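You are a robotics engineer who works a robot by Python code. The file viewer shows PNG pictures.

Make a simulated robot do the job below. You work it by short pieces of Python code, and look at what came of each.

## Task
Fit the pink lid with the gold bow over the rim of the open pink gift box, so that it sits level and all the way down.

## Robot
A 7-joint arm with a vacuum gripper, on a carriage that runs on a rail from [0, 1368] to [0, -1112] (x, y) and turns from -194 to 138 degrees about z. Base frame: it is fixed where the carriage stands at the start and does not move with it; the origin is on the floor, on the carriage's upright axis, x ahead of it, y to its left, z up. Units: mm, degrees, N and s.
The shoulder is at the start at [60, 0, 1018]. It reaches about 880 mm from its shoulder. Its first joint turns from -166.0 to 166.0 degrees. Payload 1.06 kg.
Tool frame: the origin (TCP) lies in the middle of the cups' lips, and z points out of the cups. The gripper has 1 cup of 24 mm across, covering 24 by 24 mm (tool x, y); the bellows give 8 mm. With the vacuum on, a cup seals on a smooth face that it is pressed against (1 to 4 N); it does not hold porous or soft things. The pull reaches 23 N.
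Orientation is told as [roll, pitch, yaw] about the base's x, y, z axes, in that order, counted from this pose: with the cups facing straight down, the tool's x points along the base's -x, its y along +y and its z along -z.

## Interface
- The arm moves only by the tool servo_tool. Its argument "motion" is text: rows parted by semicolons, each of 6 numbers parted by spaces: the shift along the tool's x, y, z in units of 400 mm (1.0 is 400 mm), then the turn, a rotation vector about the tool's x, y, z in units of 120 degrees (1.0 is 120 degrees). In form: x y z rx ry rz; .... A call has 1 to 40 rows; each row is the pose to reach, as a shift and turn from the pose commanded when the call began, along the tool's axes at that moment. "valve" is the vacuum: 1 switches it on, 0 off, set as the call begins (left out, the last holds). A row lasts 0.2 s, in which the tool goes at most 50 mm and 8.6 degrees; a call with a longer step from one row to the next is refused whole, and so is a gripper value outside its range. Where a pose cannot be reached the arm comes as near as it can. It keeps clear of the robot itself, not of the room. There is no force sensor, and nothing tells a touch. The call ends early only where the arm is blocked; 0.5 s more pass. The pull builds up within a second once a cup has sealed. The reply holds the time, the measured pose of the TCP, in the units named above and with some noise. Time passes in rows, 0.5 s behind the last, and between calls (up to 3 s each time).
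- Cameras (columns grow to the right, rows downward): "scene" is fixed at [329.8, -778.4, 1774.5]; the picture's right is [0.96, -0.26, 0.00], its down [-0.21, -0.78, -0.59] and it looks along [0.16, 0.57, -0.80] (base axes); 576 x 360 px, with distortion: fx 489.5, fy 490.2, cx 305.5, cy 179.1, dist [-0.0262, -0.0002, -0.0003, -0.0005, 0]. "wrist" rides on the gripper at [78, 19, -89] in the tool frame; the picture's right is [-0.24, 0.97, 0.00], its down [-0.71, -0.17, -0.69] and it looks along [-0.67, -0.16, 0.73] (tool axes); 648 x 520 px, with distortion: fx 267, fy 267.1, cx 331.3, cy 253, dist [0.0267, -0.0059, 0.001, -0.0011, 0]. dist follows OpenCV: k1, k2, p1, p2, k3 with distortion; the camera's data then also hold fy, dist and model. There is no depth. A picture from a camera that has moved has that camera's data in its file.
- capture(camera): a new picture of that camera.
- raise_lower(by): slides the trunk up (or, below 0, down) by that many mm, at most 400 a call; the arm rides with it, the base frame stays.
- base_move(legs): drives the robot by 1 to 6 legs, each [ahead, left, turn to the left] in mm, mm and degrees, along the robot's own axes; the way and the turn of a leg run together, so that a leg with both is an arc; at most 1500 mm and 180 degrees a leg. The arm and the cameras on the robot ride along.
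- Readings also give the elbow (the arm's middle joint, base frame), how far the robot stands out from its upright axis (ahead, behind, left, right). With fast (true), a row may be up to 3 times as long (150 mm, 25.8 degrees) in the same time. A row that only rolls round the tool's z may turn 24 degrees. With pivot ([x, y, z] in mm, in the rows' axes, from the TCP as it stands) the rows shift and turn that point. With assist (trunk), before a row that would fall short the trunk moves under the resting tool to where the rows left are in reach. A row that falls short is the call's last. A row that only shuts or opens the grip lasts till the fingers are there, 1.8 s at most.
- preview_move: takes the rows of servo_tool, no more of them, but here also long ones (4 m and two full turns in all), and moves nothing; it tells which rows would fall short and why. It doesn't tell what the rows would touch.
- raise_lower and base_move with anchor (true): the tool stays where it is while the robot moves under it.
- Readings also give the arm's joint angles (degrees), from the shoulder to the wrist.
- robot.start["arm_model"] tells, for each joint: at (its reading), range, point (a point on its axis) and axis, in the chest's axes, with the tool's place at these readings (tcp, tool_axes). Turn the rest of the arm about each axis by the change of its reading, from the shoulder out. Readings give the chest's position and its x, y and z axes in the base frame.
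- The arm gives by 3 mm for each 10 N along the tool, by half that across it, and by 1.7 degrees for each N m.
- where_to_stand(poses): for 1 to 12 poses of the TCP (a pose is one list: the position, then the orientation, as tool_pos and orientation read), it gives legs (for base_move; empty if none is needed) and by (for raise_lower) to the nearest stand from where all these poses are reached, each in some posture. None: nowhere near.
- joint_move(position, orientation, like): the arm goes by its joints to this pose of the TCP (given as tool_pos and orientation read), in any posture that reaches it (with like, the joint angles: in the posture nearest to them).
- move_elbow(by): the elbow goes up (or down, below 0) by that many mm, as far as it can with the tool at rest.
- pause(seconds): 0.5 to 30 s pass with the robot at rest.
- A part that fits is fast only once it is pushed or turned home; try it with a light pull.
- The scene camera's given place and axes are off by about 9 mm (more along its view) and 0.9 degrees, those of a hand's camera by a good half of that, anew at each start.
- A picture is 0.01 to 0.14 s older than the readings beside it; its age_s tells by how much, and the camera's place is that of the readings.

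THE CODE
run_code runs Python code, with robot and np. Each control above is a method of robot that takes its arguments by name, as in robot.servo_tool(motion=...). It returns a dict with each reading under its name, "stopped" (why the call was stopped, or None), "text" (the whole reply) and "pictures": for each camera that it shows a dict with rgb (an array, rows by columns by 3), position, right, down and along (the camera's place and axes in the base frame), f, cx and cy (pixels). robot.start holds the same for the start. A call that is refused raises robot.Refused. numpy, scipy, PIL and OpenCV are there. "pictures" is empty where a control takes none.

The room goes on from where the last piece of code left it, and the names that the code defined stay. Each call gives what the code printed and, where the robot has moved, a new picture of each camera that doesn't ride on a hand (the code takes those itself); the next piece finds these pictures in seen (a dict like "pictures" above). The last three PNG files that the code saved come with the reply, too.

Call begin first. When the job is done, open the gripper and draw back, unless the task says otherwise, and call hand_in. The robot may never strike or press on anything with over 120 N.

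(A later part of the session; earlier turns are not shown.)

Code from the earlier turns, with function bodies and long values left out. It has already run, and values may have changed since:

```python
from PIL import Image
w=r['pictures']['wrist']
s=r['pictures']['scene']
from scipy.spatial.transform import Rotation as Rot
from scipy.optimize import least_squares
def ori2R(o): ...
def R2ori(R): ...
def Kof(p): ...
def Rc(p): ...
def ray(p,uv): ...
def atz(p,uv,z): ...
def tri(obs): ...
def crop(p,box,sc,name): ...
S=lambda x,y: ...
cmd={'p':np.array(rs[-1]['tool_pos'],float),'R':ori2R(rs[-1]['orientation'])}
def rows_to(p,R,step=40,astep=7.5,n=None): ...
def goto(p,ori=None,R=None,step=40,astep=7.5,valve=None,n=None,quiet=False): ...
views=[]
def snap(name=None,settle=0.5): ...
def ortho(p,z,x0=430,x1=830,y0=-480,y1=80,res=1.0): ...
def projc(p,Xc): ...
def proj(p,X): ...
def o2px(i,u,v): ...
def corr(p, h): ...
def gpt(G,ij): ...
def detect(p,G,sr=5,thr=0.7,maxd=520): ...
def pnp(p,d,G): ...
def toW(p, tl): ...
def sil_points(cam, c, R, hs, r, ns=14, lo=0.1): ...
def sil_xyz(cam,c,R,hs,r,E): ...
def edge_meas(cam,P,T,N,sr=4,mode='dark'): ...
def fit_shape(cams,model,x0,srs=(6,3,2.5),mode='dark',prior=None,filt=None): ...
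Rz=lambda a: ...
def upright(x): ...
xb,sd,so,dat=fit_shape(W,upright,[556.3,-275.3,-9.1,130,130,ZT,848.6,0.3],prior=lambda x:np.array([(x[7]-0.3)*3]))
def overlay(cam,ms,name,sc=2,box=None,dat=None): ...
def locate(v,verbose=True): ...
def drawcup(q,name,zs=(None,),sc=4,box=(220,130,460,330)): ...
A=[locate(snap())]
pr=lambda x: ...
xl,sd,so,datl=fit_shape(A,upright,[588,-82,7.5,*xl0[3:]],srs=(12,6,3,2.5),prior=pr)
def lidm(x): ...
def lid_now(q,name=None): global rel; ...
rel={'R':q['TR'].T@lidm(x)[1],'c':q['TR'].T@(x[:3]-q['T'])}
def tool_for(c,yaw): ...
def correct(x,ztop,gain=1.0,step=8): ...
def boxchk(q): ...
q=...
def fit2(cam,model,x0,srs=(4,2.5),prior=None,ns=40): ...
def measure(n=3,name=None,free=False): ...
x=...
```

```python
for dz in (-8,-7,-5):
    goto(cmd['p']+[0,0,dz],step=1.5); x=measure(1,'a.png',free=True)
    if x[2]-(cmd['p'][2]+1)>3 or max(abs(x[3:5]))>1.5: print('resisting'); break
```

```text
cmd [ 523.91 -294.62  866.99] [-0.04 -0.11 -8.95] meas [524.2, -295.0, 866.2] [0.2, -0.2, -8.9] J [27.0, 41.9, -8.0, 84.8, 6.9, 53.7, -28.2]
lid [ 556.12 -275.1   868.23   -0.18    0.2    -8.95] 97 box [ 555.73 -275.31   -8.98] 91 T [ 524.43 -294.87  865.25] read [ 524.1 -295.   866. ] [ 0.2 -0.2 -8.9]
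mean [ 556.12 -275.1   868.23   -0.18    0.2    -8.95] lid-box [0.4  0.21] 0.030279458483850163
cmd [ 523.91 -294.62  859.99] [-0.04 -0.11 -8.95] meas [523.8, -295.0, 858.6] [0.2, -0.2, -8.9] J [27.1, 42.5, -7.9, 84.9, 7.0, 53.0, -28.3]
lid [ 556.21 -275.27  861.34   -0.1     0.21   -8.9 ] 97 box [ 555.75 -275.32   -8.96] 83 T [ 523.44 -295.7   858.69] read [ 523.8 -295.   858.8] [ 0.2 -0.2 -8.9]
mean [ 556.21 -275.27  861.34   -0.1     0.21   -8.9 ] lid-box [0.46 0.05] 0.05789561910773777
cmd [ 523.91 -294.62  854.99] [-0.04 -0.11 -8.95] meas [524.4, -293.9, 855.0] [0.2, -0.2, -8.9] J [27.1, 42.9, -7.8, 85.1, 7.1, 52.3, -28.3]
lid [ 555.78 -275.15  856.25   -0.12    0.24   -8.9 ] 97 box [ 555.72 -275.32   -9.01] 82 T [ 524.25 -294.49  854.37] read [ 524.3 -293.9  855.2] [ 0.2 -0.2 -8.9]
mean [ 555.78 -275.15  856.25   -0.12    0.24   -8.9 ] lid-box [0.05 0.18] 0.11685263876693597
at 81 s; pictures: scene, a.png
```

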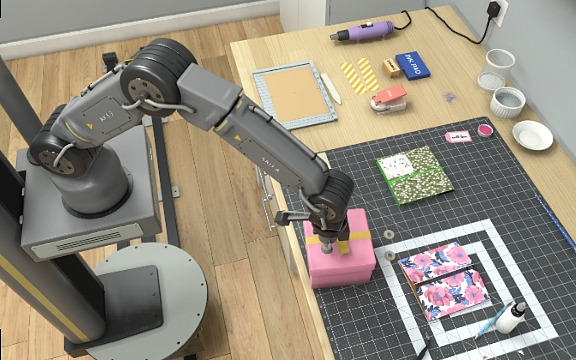

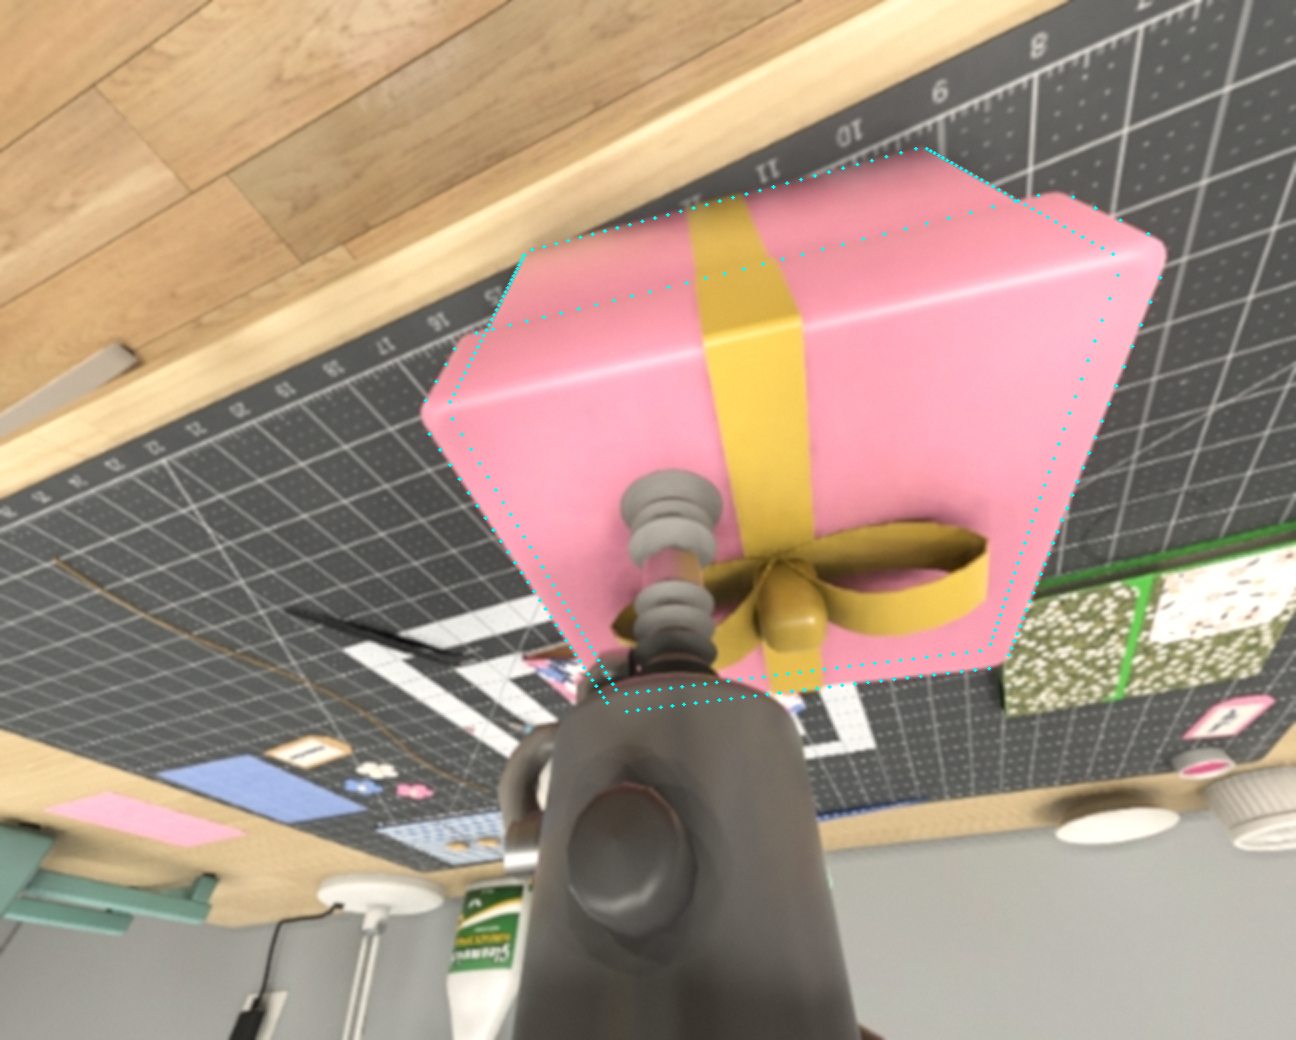

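```python
for dz in (-3,-2.5,-2.5,-2):
    goto(cmd['p']+[0,0,dz],step=1); x=measure(1,'a.png',free=True)
    if x[2]-(cmd['p'][2]+1.2)>5.5 or max(abs(x[3:5]))>1.5: print('resisting'); break
```

```text
cmd [ 523.91 -294.62  851.99] [-0.04 -0.11 -8.95] meas [524.1, -294.7, 853.2] [0.2, -0.2, -8.9] J [27.2, 43.2, -7.8, 85.1, 7.1, 52.0, -28.4]
lid [ 555.76 -275.17  854.13   -0.2     0.2    -8.9 ] 97 box [ 555.73 -275.29   -8.92] 79 T [ 524.25 -295.41  854.33] read [ 524.1 -294.7  853. ] [ 0.2 -0.2 -8.9]
mean [ 555.76 -275.17  854.13   -0.2     0.2    -8.9 ] lid-box [0.04 0.13] 0.026262671364991164
cmd [ 523.91 -294.62  849.49] [-0.04 -0.11 -8.95] meas [523.8, -295.9, 851.1] [0.1, -0.3, -8.9] J [27.2, 43.3, -7.8, 85.2, 7.1, 51.9, -28.4]
lid [ 555.36 -275.34  853.28   -0.18    0.17   -8.9 ] 97 box [ 555.74 -275.35   -8.86] 77 T [ 522.12 -295.47  850.15] read [ 523.7 -296.   850.9] [ 0.2 -0.3 -8.9]
mean [ 555.36 -275.34  853.28   -0.18    0.17   -8.9 ] lid-box [-0.38  0.  ] -0.03597701051704405
cmd [ 523.91 -294.62  846.99] [-0.04 -0.11 -8.95] meas [522.1, -295.4, 849.8] [0.1, -0.3, -8.9] J [27.2, 43.4, -7.8, 85.2, 7.1, 51.7, -28.4]
lid [ 555.24 -275.55  852.75   -0.11    0.17   -8.85] 96 box [ 555.73 -275.41   -8.85] 75 T [ 522.8  -294.93  849.26] read [ 522.1 -295.4  849.4] [ 0.2 -0.3 -8.9]
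mean [ 555.24 -275.55  852.75   -0.11    0.17   -8.85] lid-box [-0.49 -0.14] 0.000849655478868172
cmd [ 523.91 -294.62  844.99] [-0.04 -0.11 -8.95] meas [522.0, -295.1, 847.9] [0.1, -0.3, -8.9] J [27.2, 43.5, -7.8, 85.3, 7.1, 51.4, -28.4]
lid [ 555.   -275.65  852.51    0.08    0.18   -9.12] 50 box [ 555.73 -275.4    -8.8 ] 75 T [ 521.82 -295.88  846.79] read [ 522.  -295.   847.4] [ 0.1 -0.3 -8.9]
mean [ 555.   -275.65  852.51    0.08    0.18   -9.12] lid-box [-0.72 -0.25] -0.3102736610132055
resisting
at 86 s; pictures: scene, a.png
```

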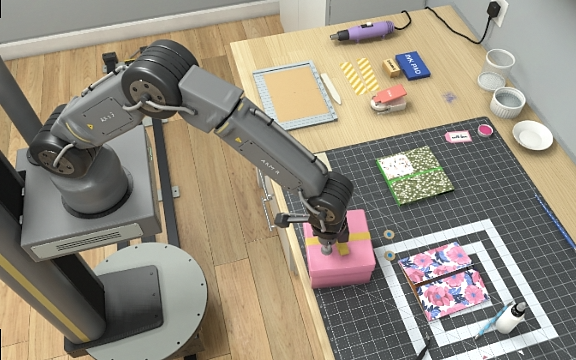

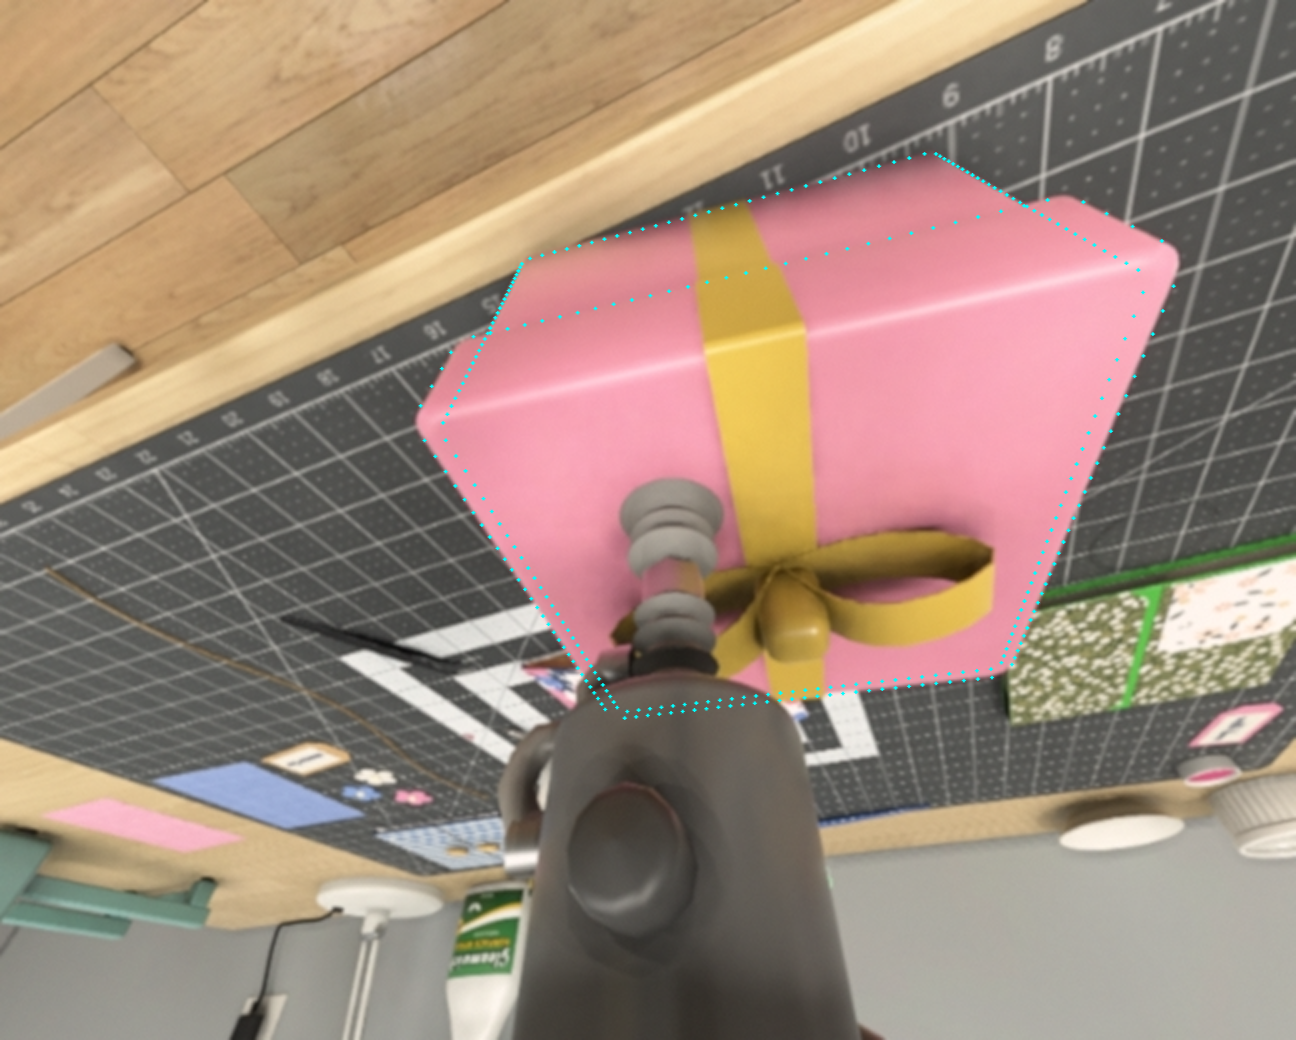

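```python
def measure2(x0,name=None):
    q=locate(snap(),verbose=False)
    x,n1=fit2(q,lidm,x0,srs=(5,3,2.5)); b,n2=fit2(q,upright,xb,prior=lambda x:(x[3:]-xb[3:])*30)
    print('lid',x,n1,'box',b[:3],n2,'read',views[-1]['tp'])
    if name: overlay(q,[lidm(x),upright(b)],name)
    return x
x=measure2(x)
for dz in (-2.5,-2.5):
    goto(cmd['p']+[0,0,dz],step=1); x=measure2(x,'a.png')
```

```text
lid [ 555.21 -275.33  852.54   -0.2     0.18   -8.94] 97 box [ 555.73 -275.3    -8.93] 77 read [ 523.2 -295.1  848. ]
cmd [ 523.91 -294.62  842.49] [-0.04 -0.11 -8.95] meas [523.8, -294.8, 846.1] [0.2, -0.3, -8.9] J [27.2, 43.8, -7.7, 85.2, 7.2, 51.3, -28.4]
lid [ 555.32 -275.42  852.35   -0.14    0.21   -8.9 ] 95 box [ 555.85 -275.36   -8.81] 76 read [ 523.9 -294.8  845.7]
cmd [ 523.91 -294.62  839.99] [-0.04 -0.11 -8.95] meas [523.3, -296.3, 845.1] [0.0, -0.5, -8.9] J [27.3, 43.9, -7.7, 85.3, 7.2, 51.1, -28.5]
lid [ 555.37 -275.46  852.06   -0.14    0.16   -8.89] 95 box [ 555.87 -275.39   -8.84] 75 read [ 523.3 -296.3  844.6]
at 89 s; pictures: scene, a.png
```

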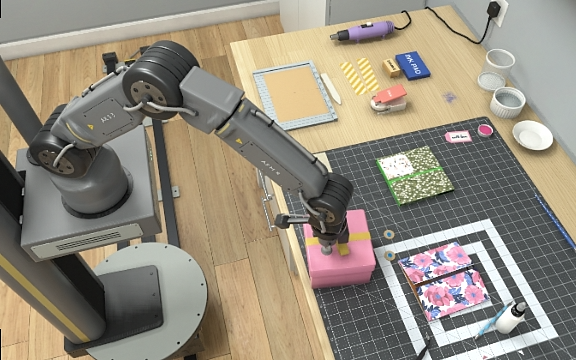

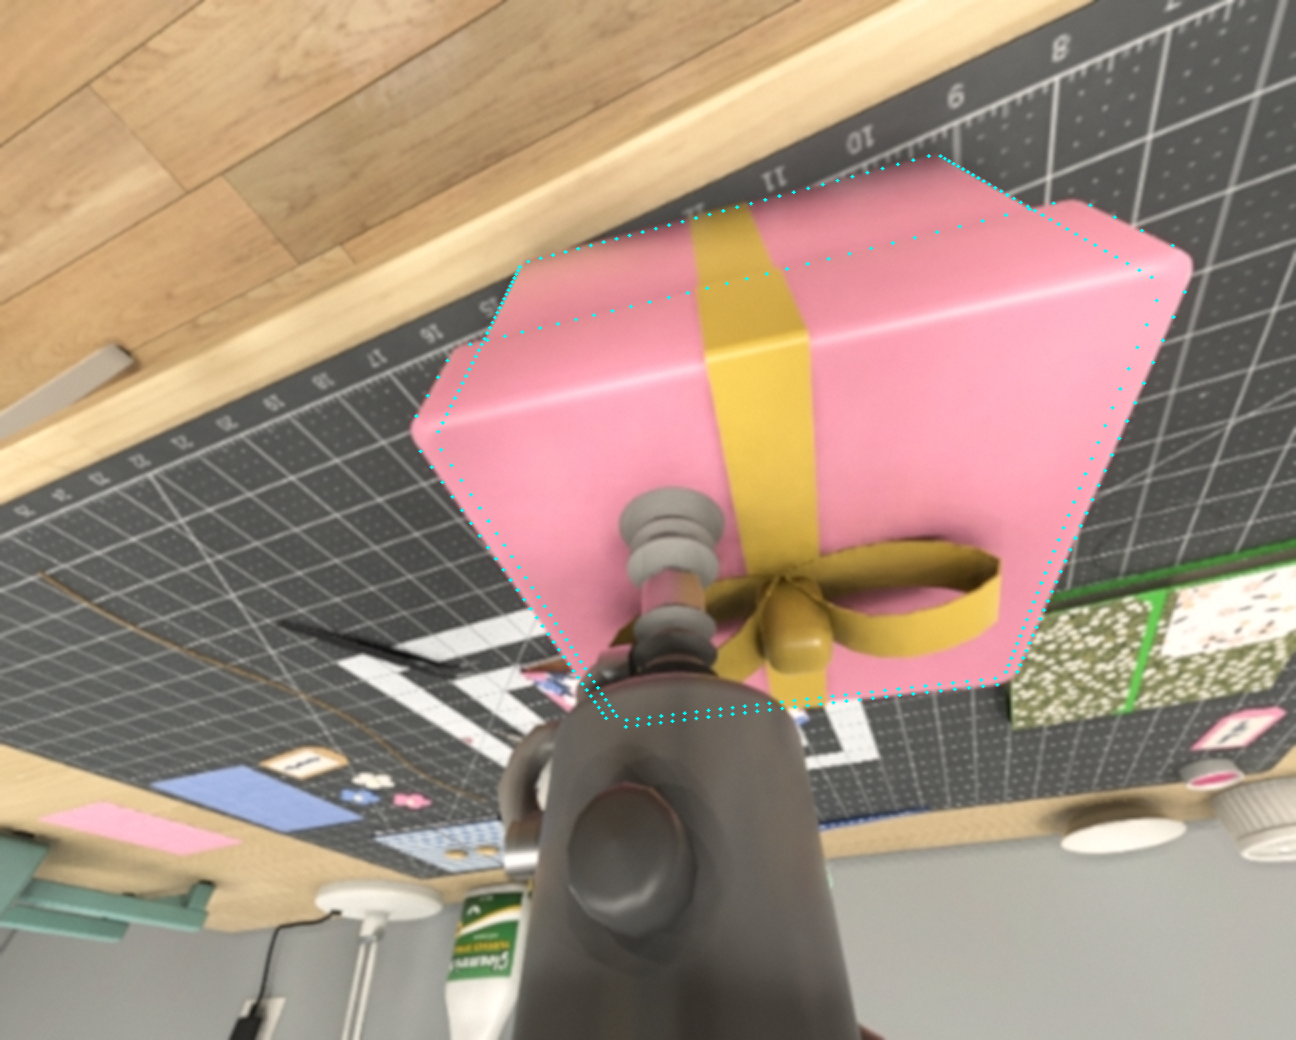

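```python
goto(cmd['p']+[0,0,7],step=2,valve=0); robot.pause(seconds=1.5)
goto(cmd['p']+[0,0,15],step=2.5); x=measure2(x)
goto([cmd['p'][0],cmd['p'][1],930],step=15); x=measure2(x)
F=[locate(views[-1])]
goto([480,-270,935],[0,0,0]); F.append(locate(snap()))
goto([550,-340,935],[0,0,80]); F.append(locate(snap()))
goto([560,-200,935],[0,0,-80],astep=8); F.append(locate(snap()))
xf,sd,so,_=fit_shape(F,lidm,x,mode='pink'); print('lid',xf,sd,len(so.fun),np.median(abs(so.fun)))
bf,sd,so,_=fit_shape(F,upright,xb,prior=lambda x:(x[3:]-xb[3:])*30,mode='pink',srs=(3,2.5)); print('box',bf)
Image.fromarray(F[1]['rgb']).resize((1296,1040),Image.BICUBIC).save('a.png'); overlay(F[2],[lidm(xf)],'b.png'); overlay(F[3],[lidm(xf)],'c.png')
```

```text
cmd [ 523.91 -294.62  846.99] [-0.04 -0.11 -8.95] meas [523.8, -295.6, 847.1] [0.0, -0.5, -8.9] J [27.2, 43.5, -7.7, 85.4, 7.2, 51.3, -28.4]
cmd [ 523.91 -294.62  861.99] [-0.04 -0.11 -8.95] meas [523.6, -295.7, 861.1] [0.0, -0.5, -8.9] J [27.1, 42.2, -7.9, 85.1, 7.0, 52.8, -28.3]
lid [ 555.24 -275.23  854.21   -0.32    0.17   -8.94] 103 box [ 555.78 -275.29   -8.94] 76 read [ 523.7 -295.7  861.1]
cmd [ 523.91 -294.62  930.  ] [-0.04 -0.11 -8.95] meas [523.7, -294.9, 928.5] [0.0, -0.5, -8.9] J [26.8, 36.6, -8.4, 82.6, 6.0, 61.0, -27.6]
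lid [ 555.22 -275.02  855.17   -0.77    0.32   -8.93] 107 box [ 555.75 -275.23   -9.06] 76 read [ 523.7 -294.9  928.4]
grid n 102 rms 0.10 tool(mat) [ 523.48 -294.76  928.25] [ 0.03 -0.79 -8.86] read [ 523.7 -294.9  928.4] [ 0.  -0.5 -8.9]
cmd [ 480. -270.  935.] [0. 0. 0.] meas [479.2, -271.2, 935.3] [0.1, -0.3, 0.1] J [27.6, 28.1, -7.0, 95.5, 4.2, 56.5, -36.1]
grid n 101 rms 0.12 tool(mat) [ 479.14 -270.81  934.85] [-0.01 -0.44 -0.01] read [ 479.2 -270.9  935.2] [ 0.1 -0.2  0. ]
cmd [ 550. -340.  935.] [ 0.  0. 80.] meas [549.7, -340.2, 934.8] [0.2, 0.0, 80.1] J [40.1, 45.1, 9.3, 67.0, -7.1, 68.6, -111.0]
grid n 54 rms 0.12 tool(mat) [ 550.36 -340.8   934.58] [ 0.23 -0.32 80.09] read [ 550.  -340.4  934.5] [ 0.1  0.  80. ]
cmd [ 560. -200.  935.] [  0.   0. -80.] meas [560.1, -200.0, 935.5] [-0.1, 0.1, -80.0] J [6.3, 36.1, -22.2, 85.0, 14.6, 61.8, 48.4]
grid n 46 rms 0.11 tool(mat) [ 561.19 -199.32  935.27] [ -0.16  -0.13 -79.87] read [ 560.1 -200.   935.5] [ -0.1   0.1 -79.9]
lid [ 555.18 -275.25  854.94   -0.26    0.45   -8.93] [0.06 0.08 0.07 0.14 0.09 0.05] 146 0.2156899053894213
box [ 555.83 -275.12   -9.1   131.09  131.34  752.7   849.98    2.27]
at 106 s; pictures: scene, a.png, b.png, c.png
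```

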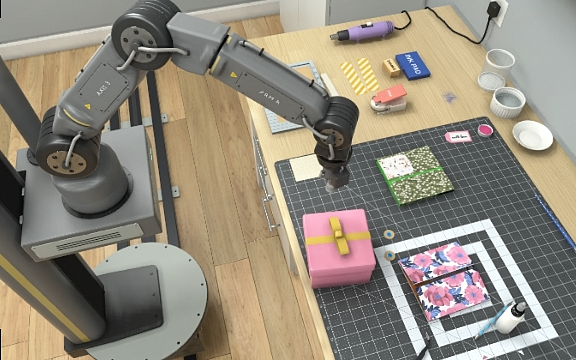

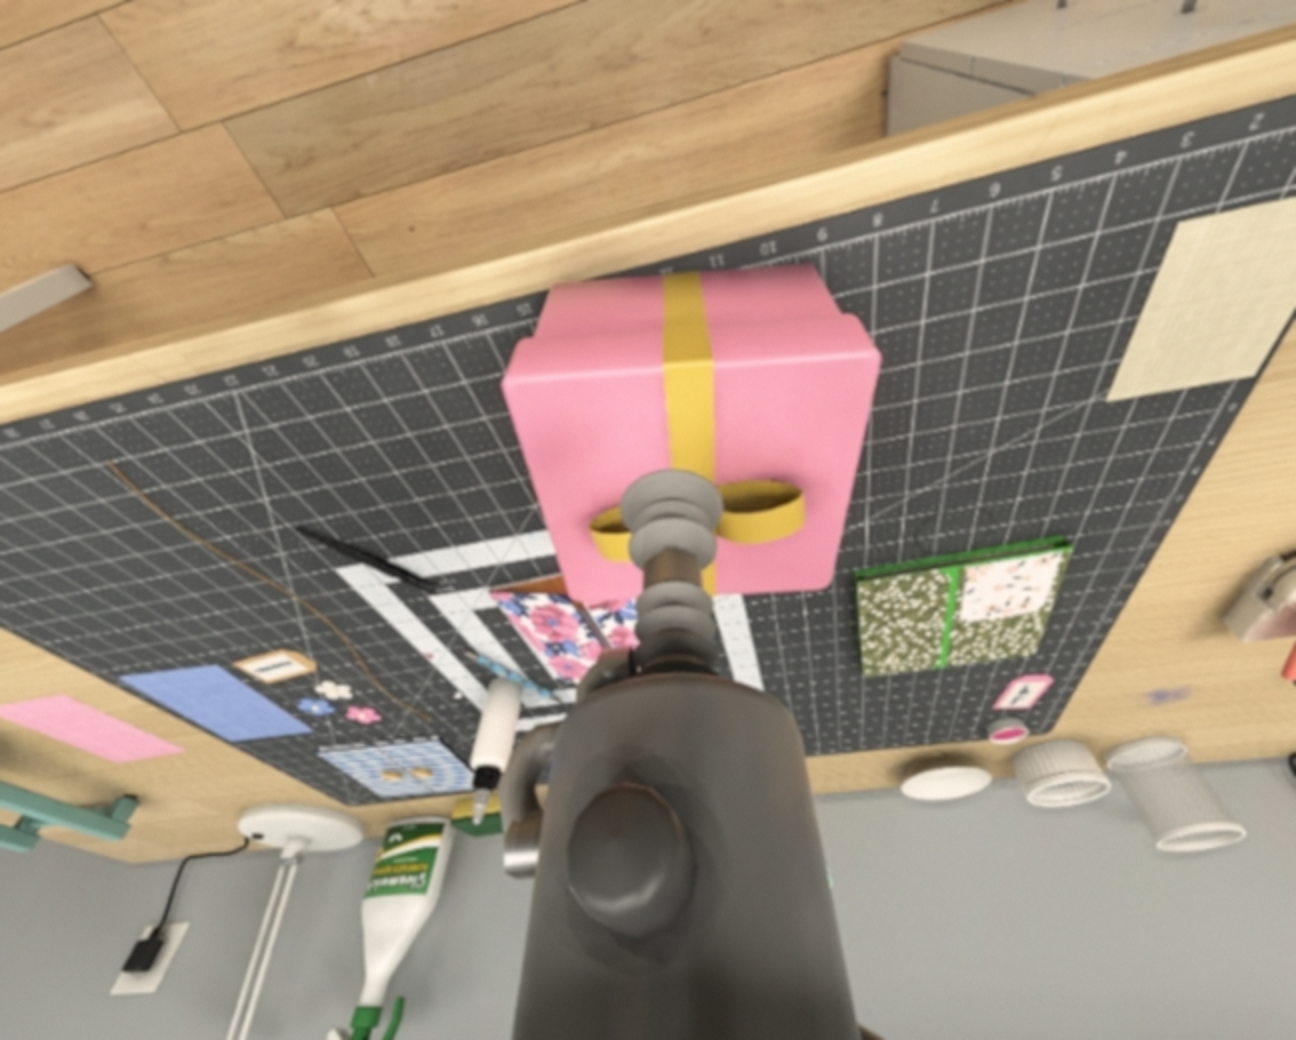

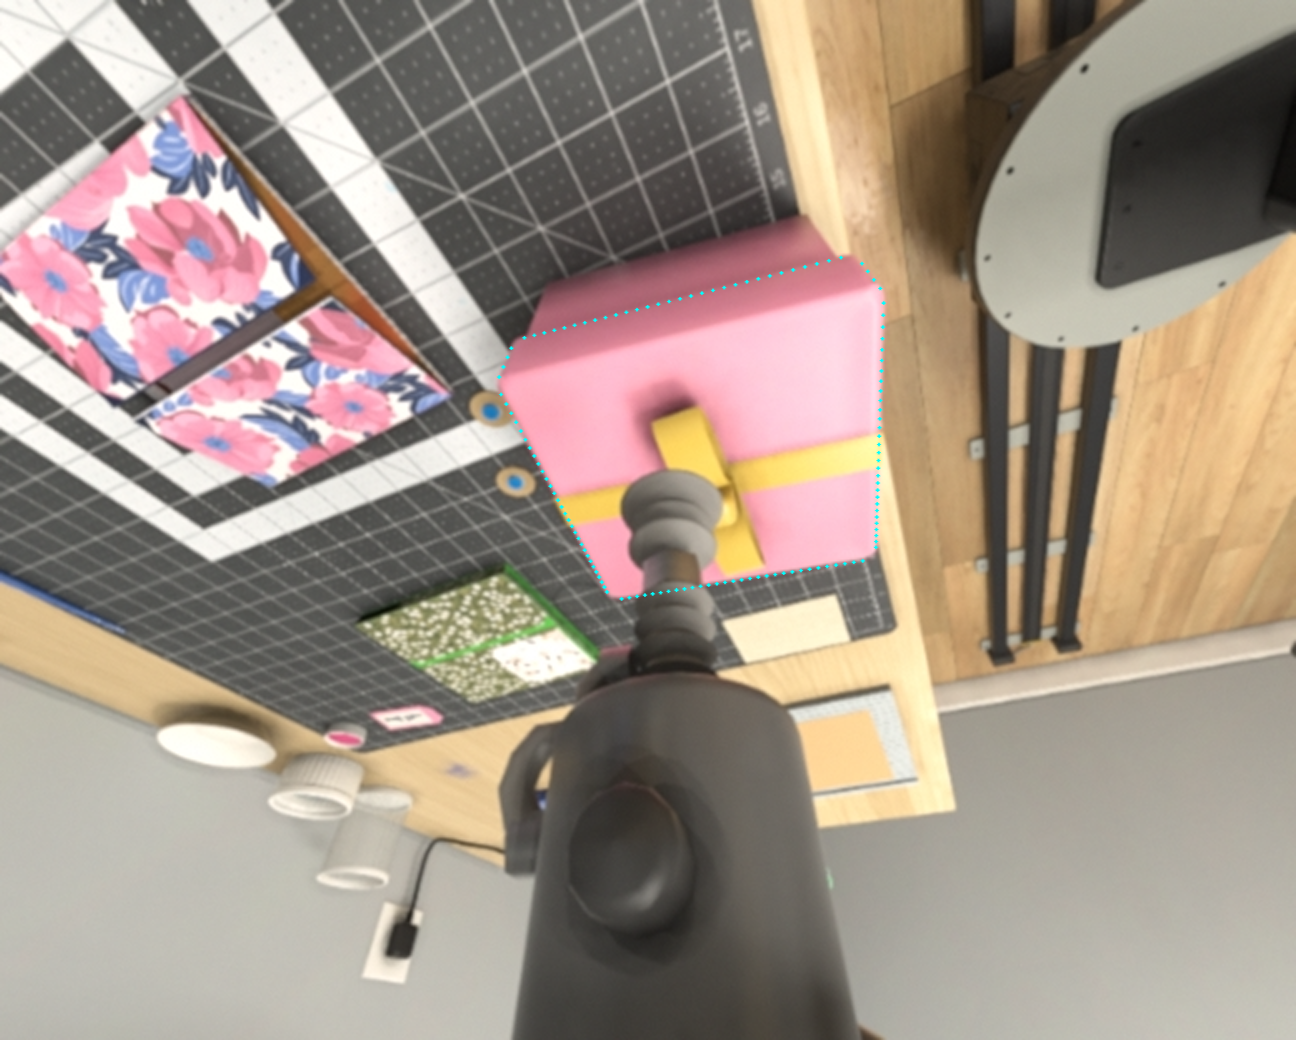

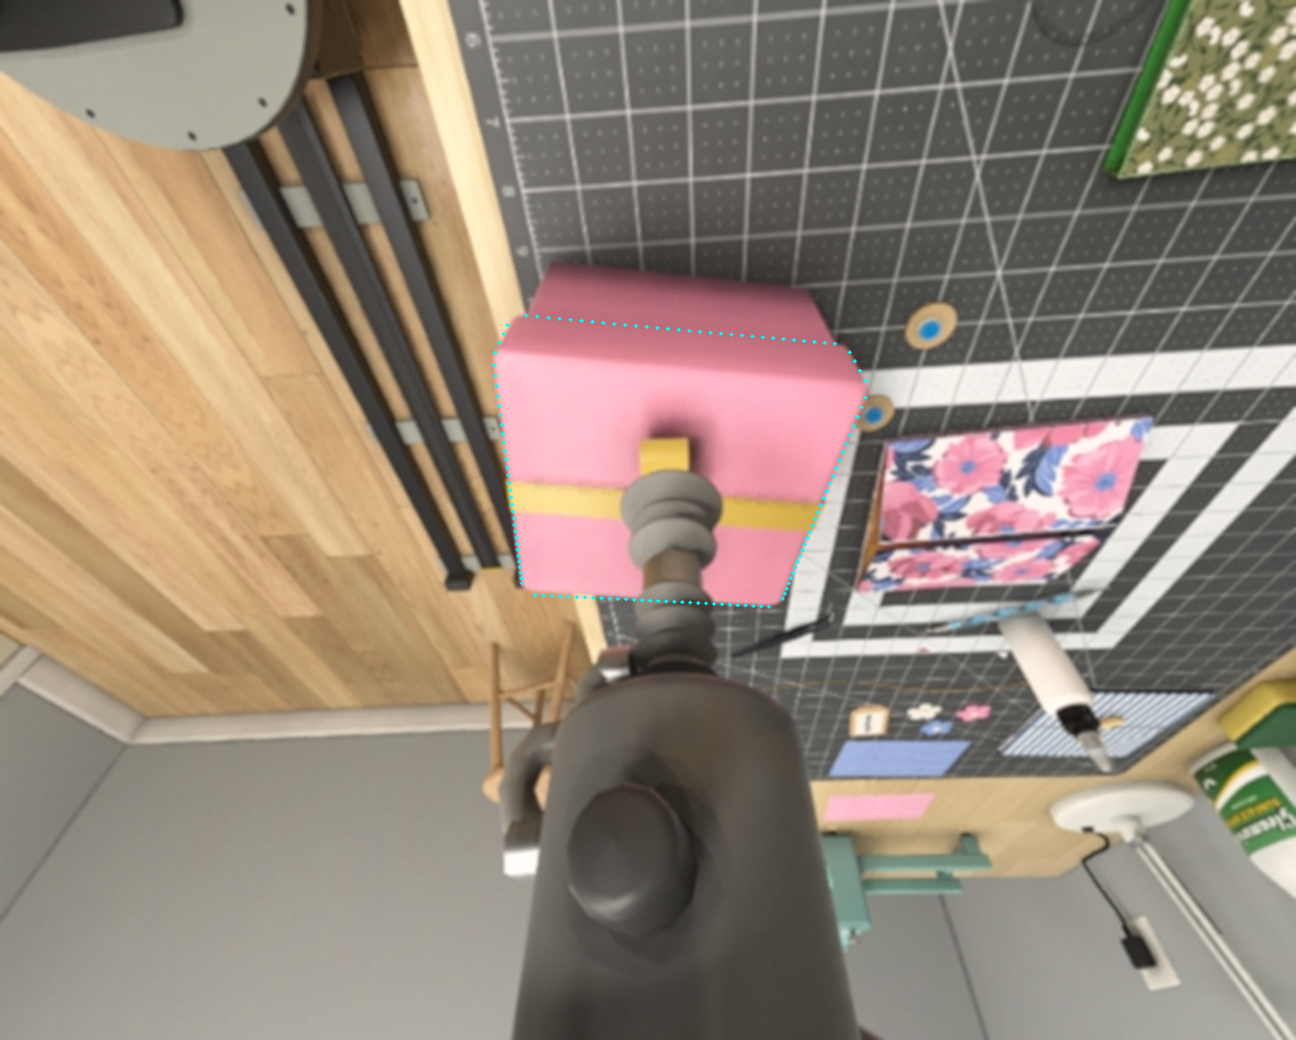

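```python
x0=np.r_[xl[:2],784.2,0,0,xl[2]]
for i,v in enumerate(views):
    if abs(v['tp'][0]-568.3)<2 and abs(v['tp'][1]+108)<2 and v['tp'][2]<830 and not(800<v['tp'][2]<810):
        qq=locate(v,False); print(i,v['tp'],fit2(qq,lidm,x0))
xa,sd,so,_=fit_shape(A,lidm,x0,mode='pink'); print('lid on table, far views, pink mode',xa)
xa,sd,so,_=fit_shape(A,lidm,x0,mode='dark'); print('lid on table, far views, dark mode',xa)
xa,sd,so,_=fit_shape(F,lidm,xf,mode='dark'); print('lid on box, far views, dark mode',xa,sd)
crop(views[8],(260,20,520,100),5,'a.png')
```

```text
24 [ 568.6 -108.5  823.9] (array([591.37, -79.61, 784.01,  -0.04,   0.04,   8.14]), 147)
25 [ 568.3 -107.3  792.3] (array([591.45, -79.48, 783.79,   0.03,   0.06,   8.13]), 138)
26 [ 568.1 -107.7  782.2] (array([591.77, -79.51, 783.47,   0.13,   0.09,   8.12]), 129)
lid on table, far views, pink mode [591.35 -79.73 784.4    0.27  -0.11   8.22]
lid on table, far views, dark mode [591.54 -79.66 783.99   0.34  -0.08   8.22]
lid on box, far views, dark mode [ 555.07 -274.81  855.     -1.08    0.07   -9.02] [0.08 0.09 0.09 0.16 0.09 0.05]
at 106 s; pictures: a.png
```

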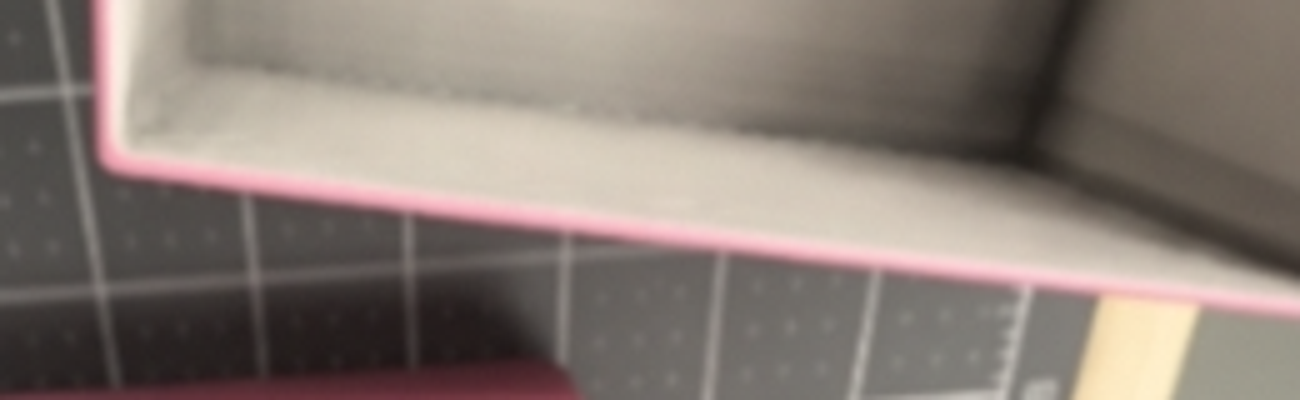

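```python
g2=xf[:2]+(Rz(xf[5])@[28,26,0])[:2]
goto([*g2,925],[0,0,-99]); goto([*g2,885],step=12); x=measure2(np.r_[xf[:2],854.3,0,0,xf[5]])
q=locate(views[-1]); drawcup(q,'a.png',(854.3,),box=(220,80,480,330))
```

```text
cmd [ 586.88 -253.91  925.  ] [  0.   0. -99.] meas [587.0, -255.3, 924.7] [0.1, 0.1, -98.9] J [10.8, 45.6, -25.2, 71.5, 19.4, 66.9, 62.0]
cmd [ 586.88 -253.91  885.  ] [  0.   0. -99.] meas [585.9, -254.2, 885.4] [0.1, 0.2, -98.8] J [11.2, 48.2, -24.3, 73.6, 20.4, 62.2, 61.1]
lid [ 555.18 -275.73  854.08    0.26    0.16   -9.08] 92 box [ 556.06 -275.1    -9.09] 88 read [ 585.9 -254.2  885.5]
grid n 31 rms 0.12 tool(mat) [ 586.15 -253.02  884.04] [  0.21  -0.05 -98.7 ] read [ 585.9 -254.2  885.5] [  0.2   0.1 -98.8]
at 109 s; pictures: scene, a.png
```

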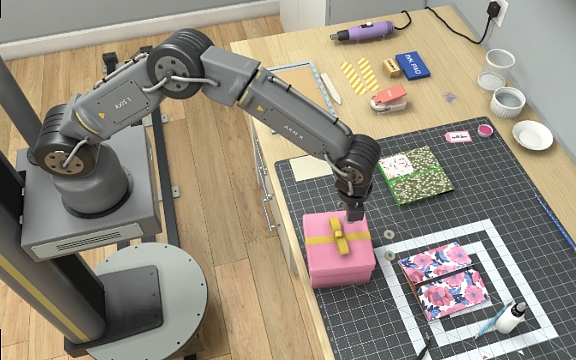

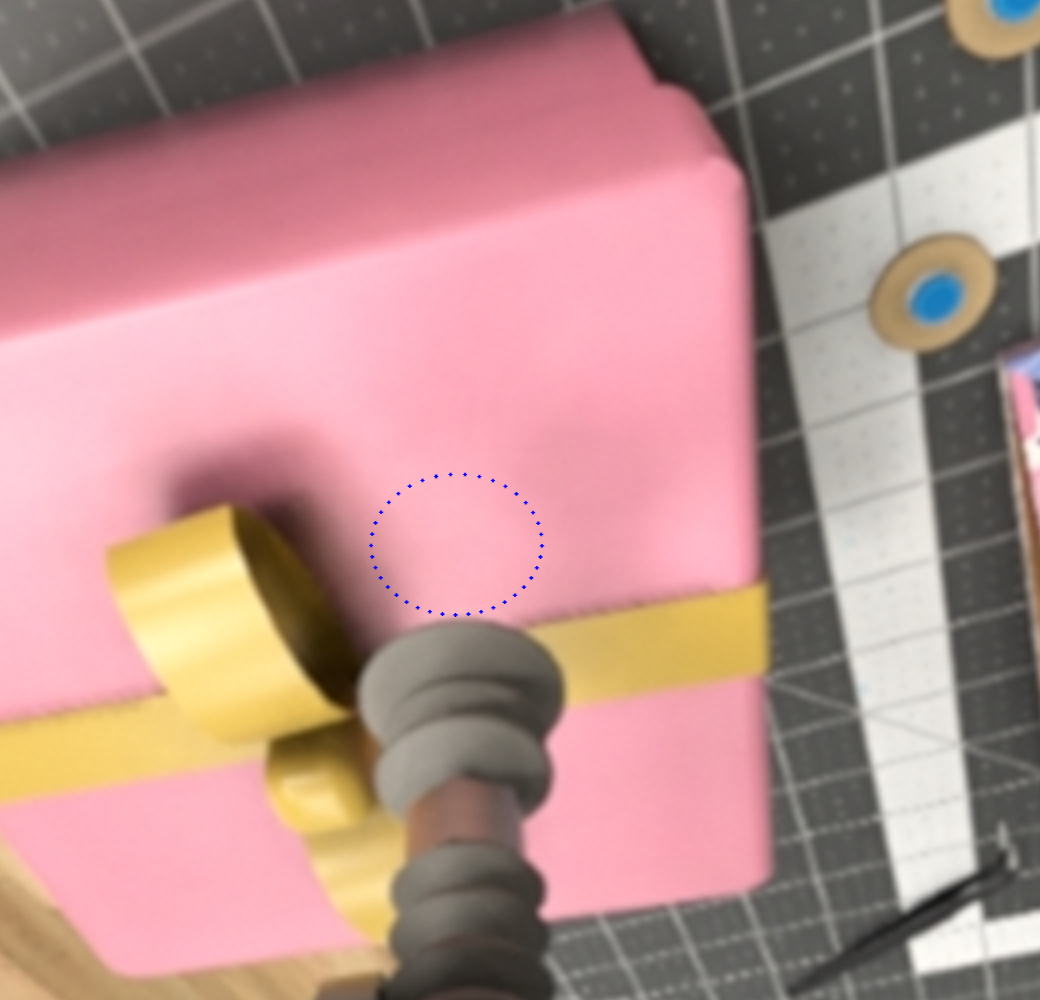

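```python
goto([*g2,862],step=6,valve=0); x=measure2(x)
for z in (850,844,838.5):
    goto([*g2,z],step=1.5); x=measure2(x)
goto([*g2,862],step=2); x=measure2(x,'a.png')
goto([*g2,885],step=8); x=measure2(x)
```

```text
cmd [ 586.88 -253.91  862.  ] [  0.   0. -99.] meas [587.2, -253.0, 861.6] [0.2, 0.1, -98.8] J [11.4, 50.1, -23.7, 74.3, 21.0, 59.7, 60.8]
lid [ 555.33 -275.79  853.91    0.06    0.29   -9.12] 74 box [ 556.05 -275.05   -9.09] 89 read [ 586.9 -252.9  861.6]
cmd [ 586.88 -253.91  850.  ] [  0.   0. -99.] meas [586.8, -254.3, 850.5] [0.2, 0.1, -98.8] J [10.5, 51.4, -25.1, 74.6, 22.9, 58.8, 59.7]
lid [ 555.01 -275.72  854.43   -0.08   -0.46   -9.07] 69 box [ 556.12 -275.07   -8.97] 70 read [ 586.8 -254.2  850.5]
cmd [ 586.88 -253.91  844.  ] [  0.   0. -99.] meas [586.3, -254.6, 845.4] [0.2, 0.1, -98.8] J [10.6, 51.9, -25.0, 74.7, 23.0, 58.2, 59.6]
lid [ 554.98 -275.62  853.4    -0.04   -0.42   -9.13] 75 box [ 556.11 -275.03   -8.92] 64 read [ 586.2 -254.6  845.4]
cmd [ 586.88 -253.91  838.5 ] [  0.   0. -99.] meas [587.1, -254.3, 842.8] [0.3, -0.2, -98.7] J [10.6, 52.1, -24.9, 74.7, 23.1, 57.9, 59.6]
lid [ 554.89 -275.7   852.49   -0.07   -0.4    -9.16] 70 box [ 556.07 -275.05   -8.93] 69 read [ 587.1 -254.4  842.7]
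cmd [ 586.88 -253.91  862.  ] [  0.   0. -99.] meas [586.0, -254.2, 861.2] [0.2, -0.1, -98.7] J [10.5, 50.3, -25.4, 74.4, 22.5, 60.0, 59.9]
lid [ 555.06 -275.75  853.85    0.18    0.2    -9.11] 77 box [ 555.93 -275.08   -9.05] 87 read [ 586.  -254.2  861.1]
cmd [ 586.88 -253.91  885.  ] [  0.   0. -99.] meas [586.2, -254.9, 884.4] [0.2, -0.1, -98.7] J [10.2, 48.5, -25.9, 73.7, 21.7, 62.4, 60.3]
lid [ 555.08 -275.64  853.99    0.21    0.14   -9.1 ] 95 box [ 556.05 -275.2    -9.04] 84 read [ 586.3 -254.8  884.4]
at 120 s; pictures: scene, a.png
```

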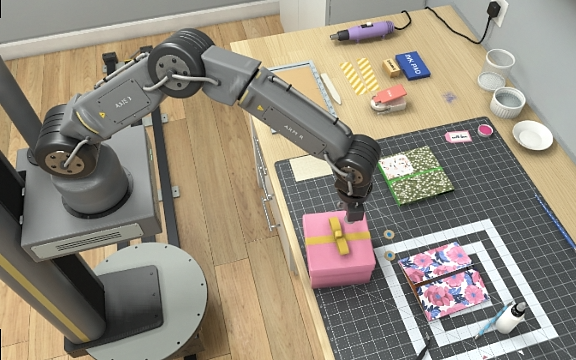

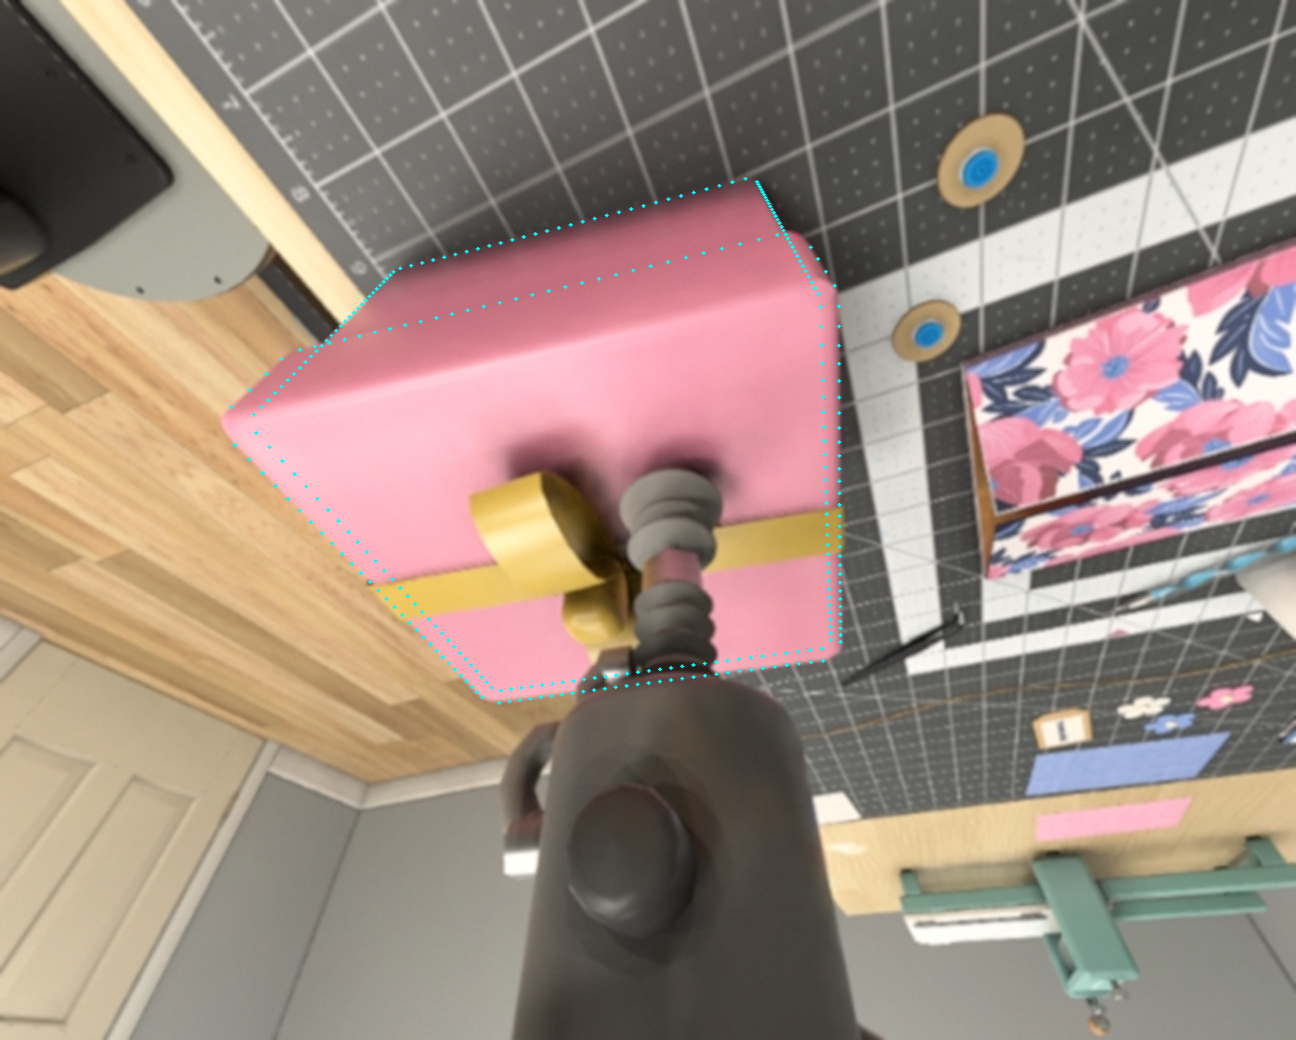

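```python
goto([*g2,980],step=25); r=goto([435,-140,1057],[0,0,0]); print(r['text'])
s2=robot.capture(camera='scene')['pictures']['scene']; w2=robot.capture(camera='wrist')['pictures']['wrist']
Image.fromarray(np.hstack([s['rgb'][:,240:],s2['rgb'][:,240:]])).resize((1344,720),Image.LANCZOS).save('a.png')
Image.fromarray(np.hstack([w['rgb'],w2['rgb']])).save('b.png')
```

```text
cmd [ 586.88 -253.91  980.  ] [  0.   0. -99.] meas [585.2, -254.1, 979.5] [0.2, -0.1, -98.7] J [9.9, 42.6, -27.6, 67.7, 19.2, 73.9, 62.4]
cmd [ 435. -140. 1057.] [0. 0. 0.] meas [434.1, -139.2, 1056.7] [0.0, 0.1, 0.1] J [7.5, 4.5, -13.6, 106.8, 1.0, 69.0, -21.6]
clock: 124.8
tool_pos: [434.1, -139.2, 1056.7]
orientation: [0.0, 0.1, 0.1]
joint angles: [7.5, 4.5, -13.6, 106.8, 1.0, 69.0, -21.6]
elbow: [118.9, -19.2, 1345.2]
joints allow a turn about the tool's z of: [190.0, -150.0]
trunk travel left (down, up): [-425.0, 165.0]
robot x, y, heading: [-0.9, 3.2, 0.1]
stands out: [484.0, 223.0, 1578.0, 1322.0]
chest position: [-0.7, -0.1, 1017.2]
chest axes: [[1.0, 0.0, -0.0002], [0.0, 1.0, 0.0001], [0.0002, -0.0001, 1.0]]
at 125 s; pictures: scene, a.png, b.png
```

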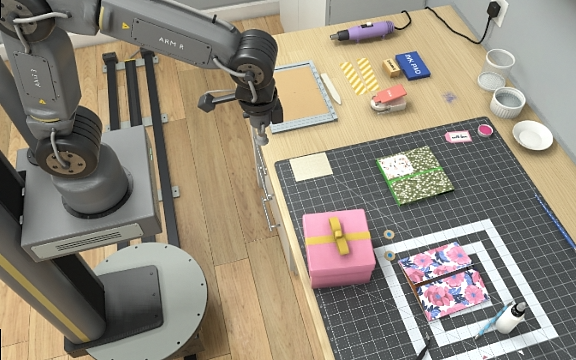

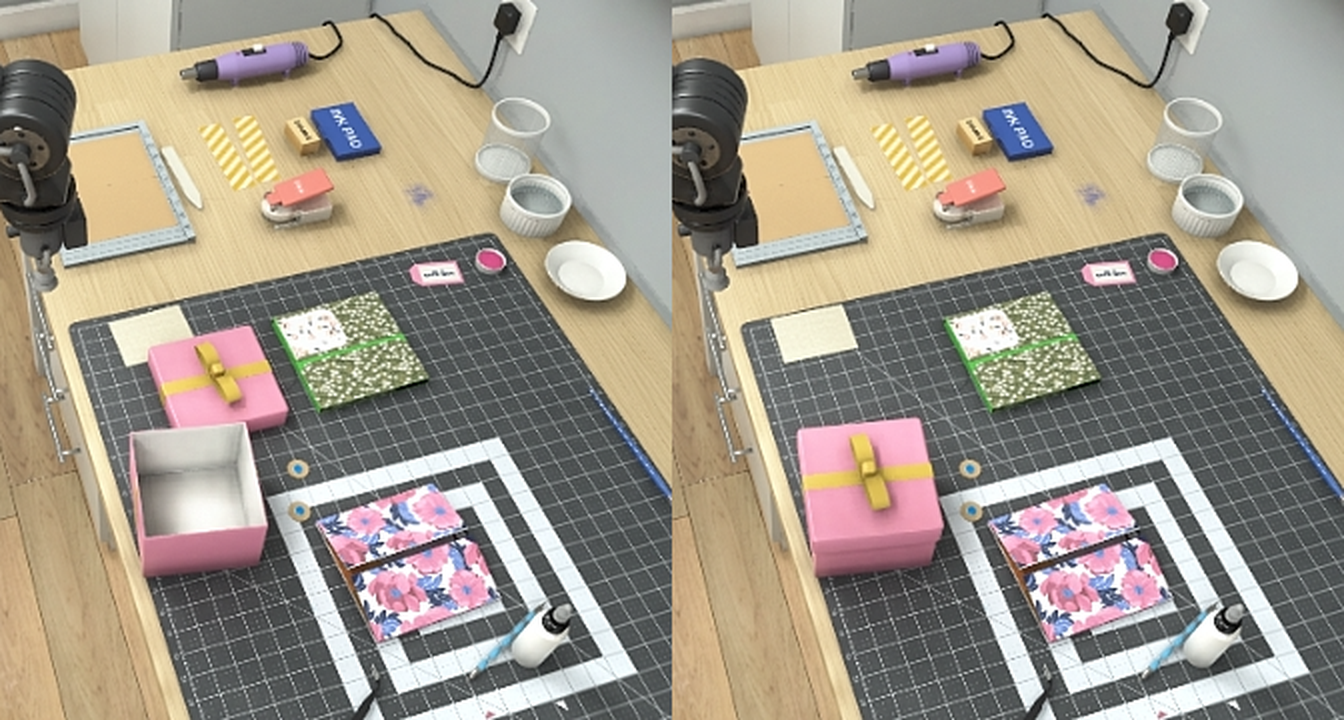

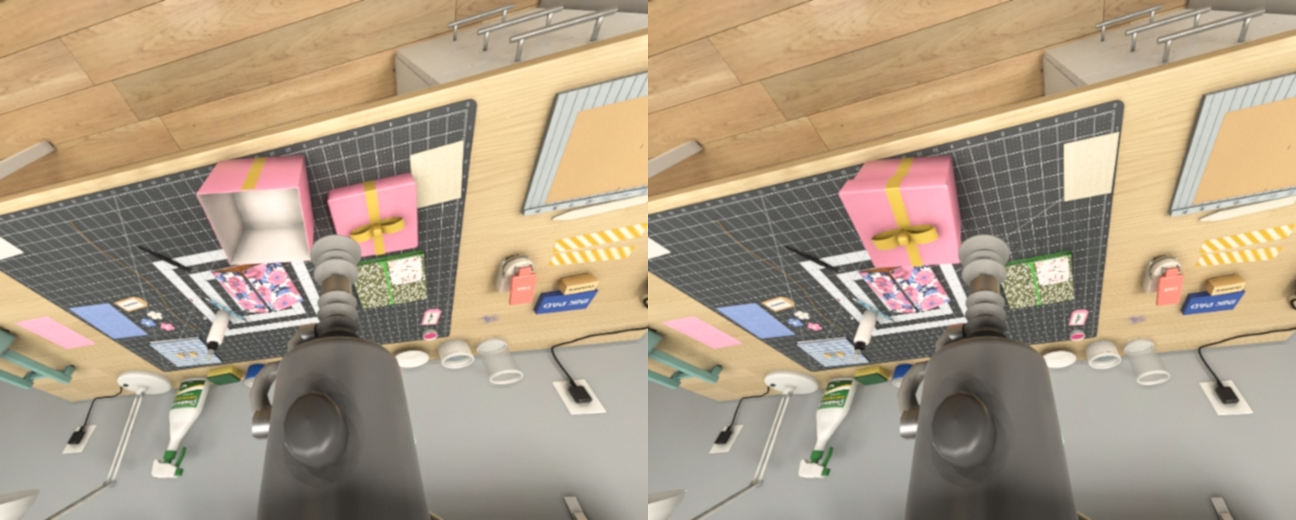

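Request:
hand_in()

```text
Handed in.
```

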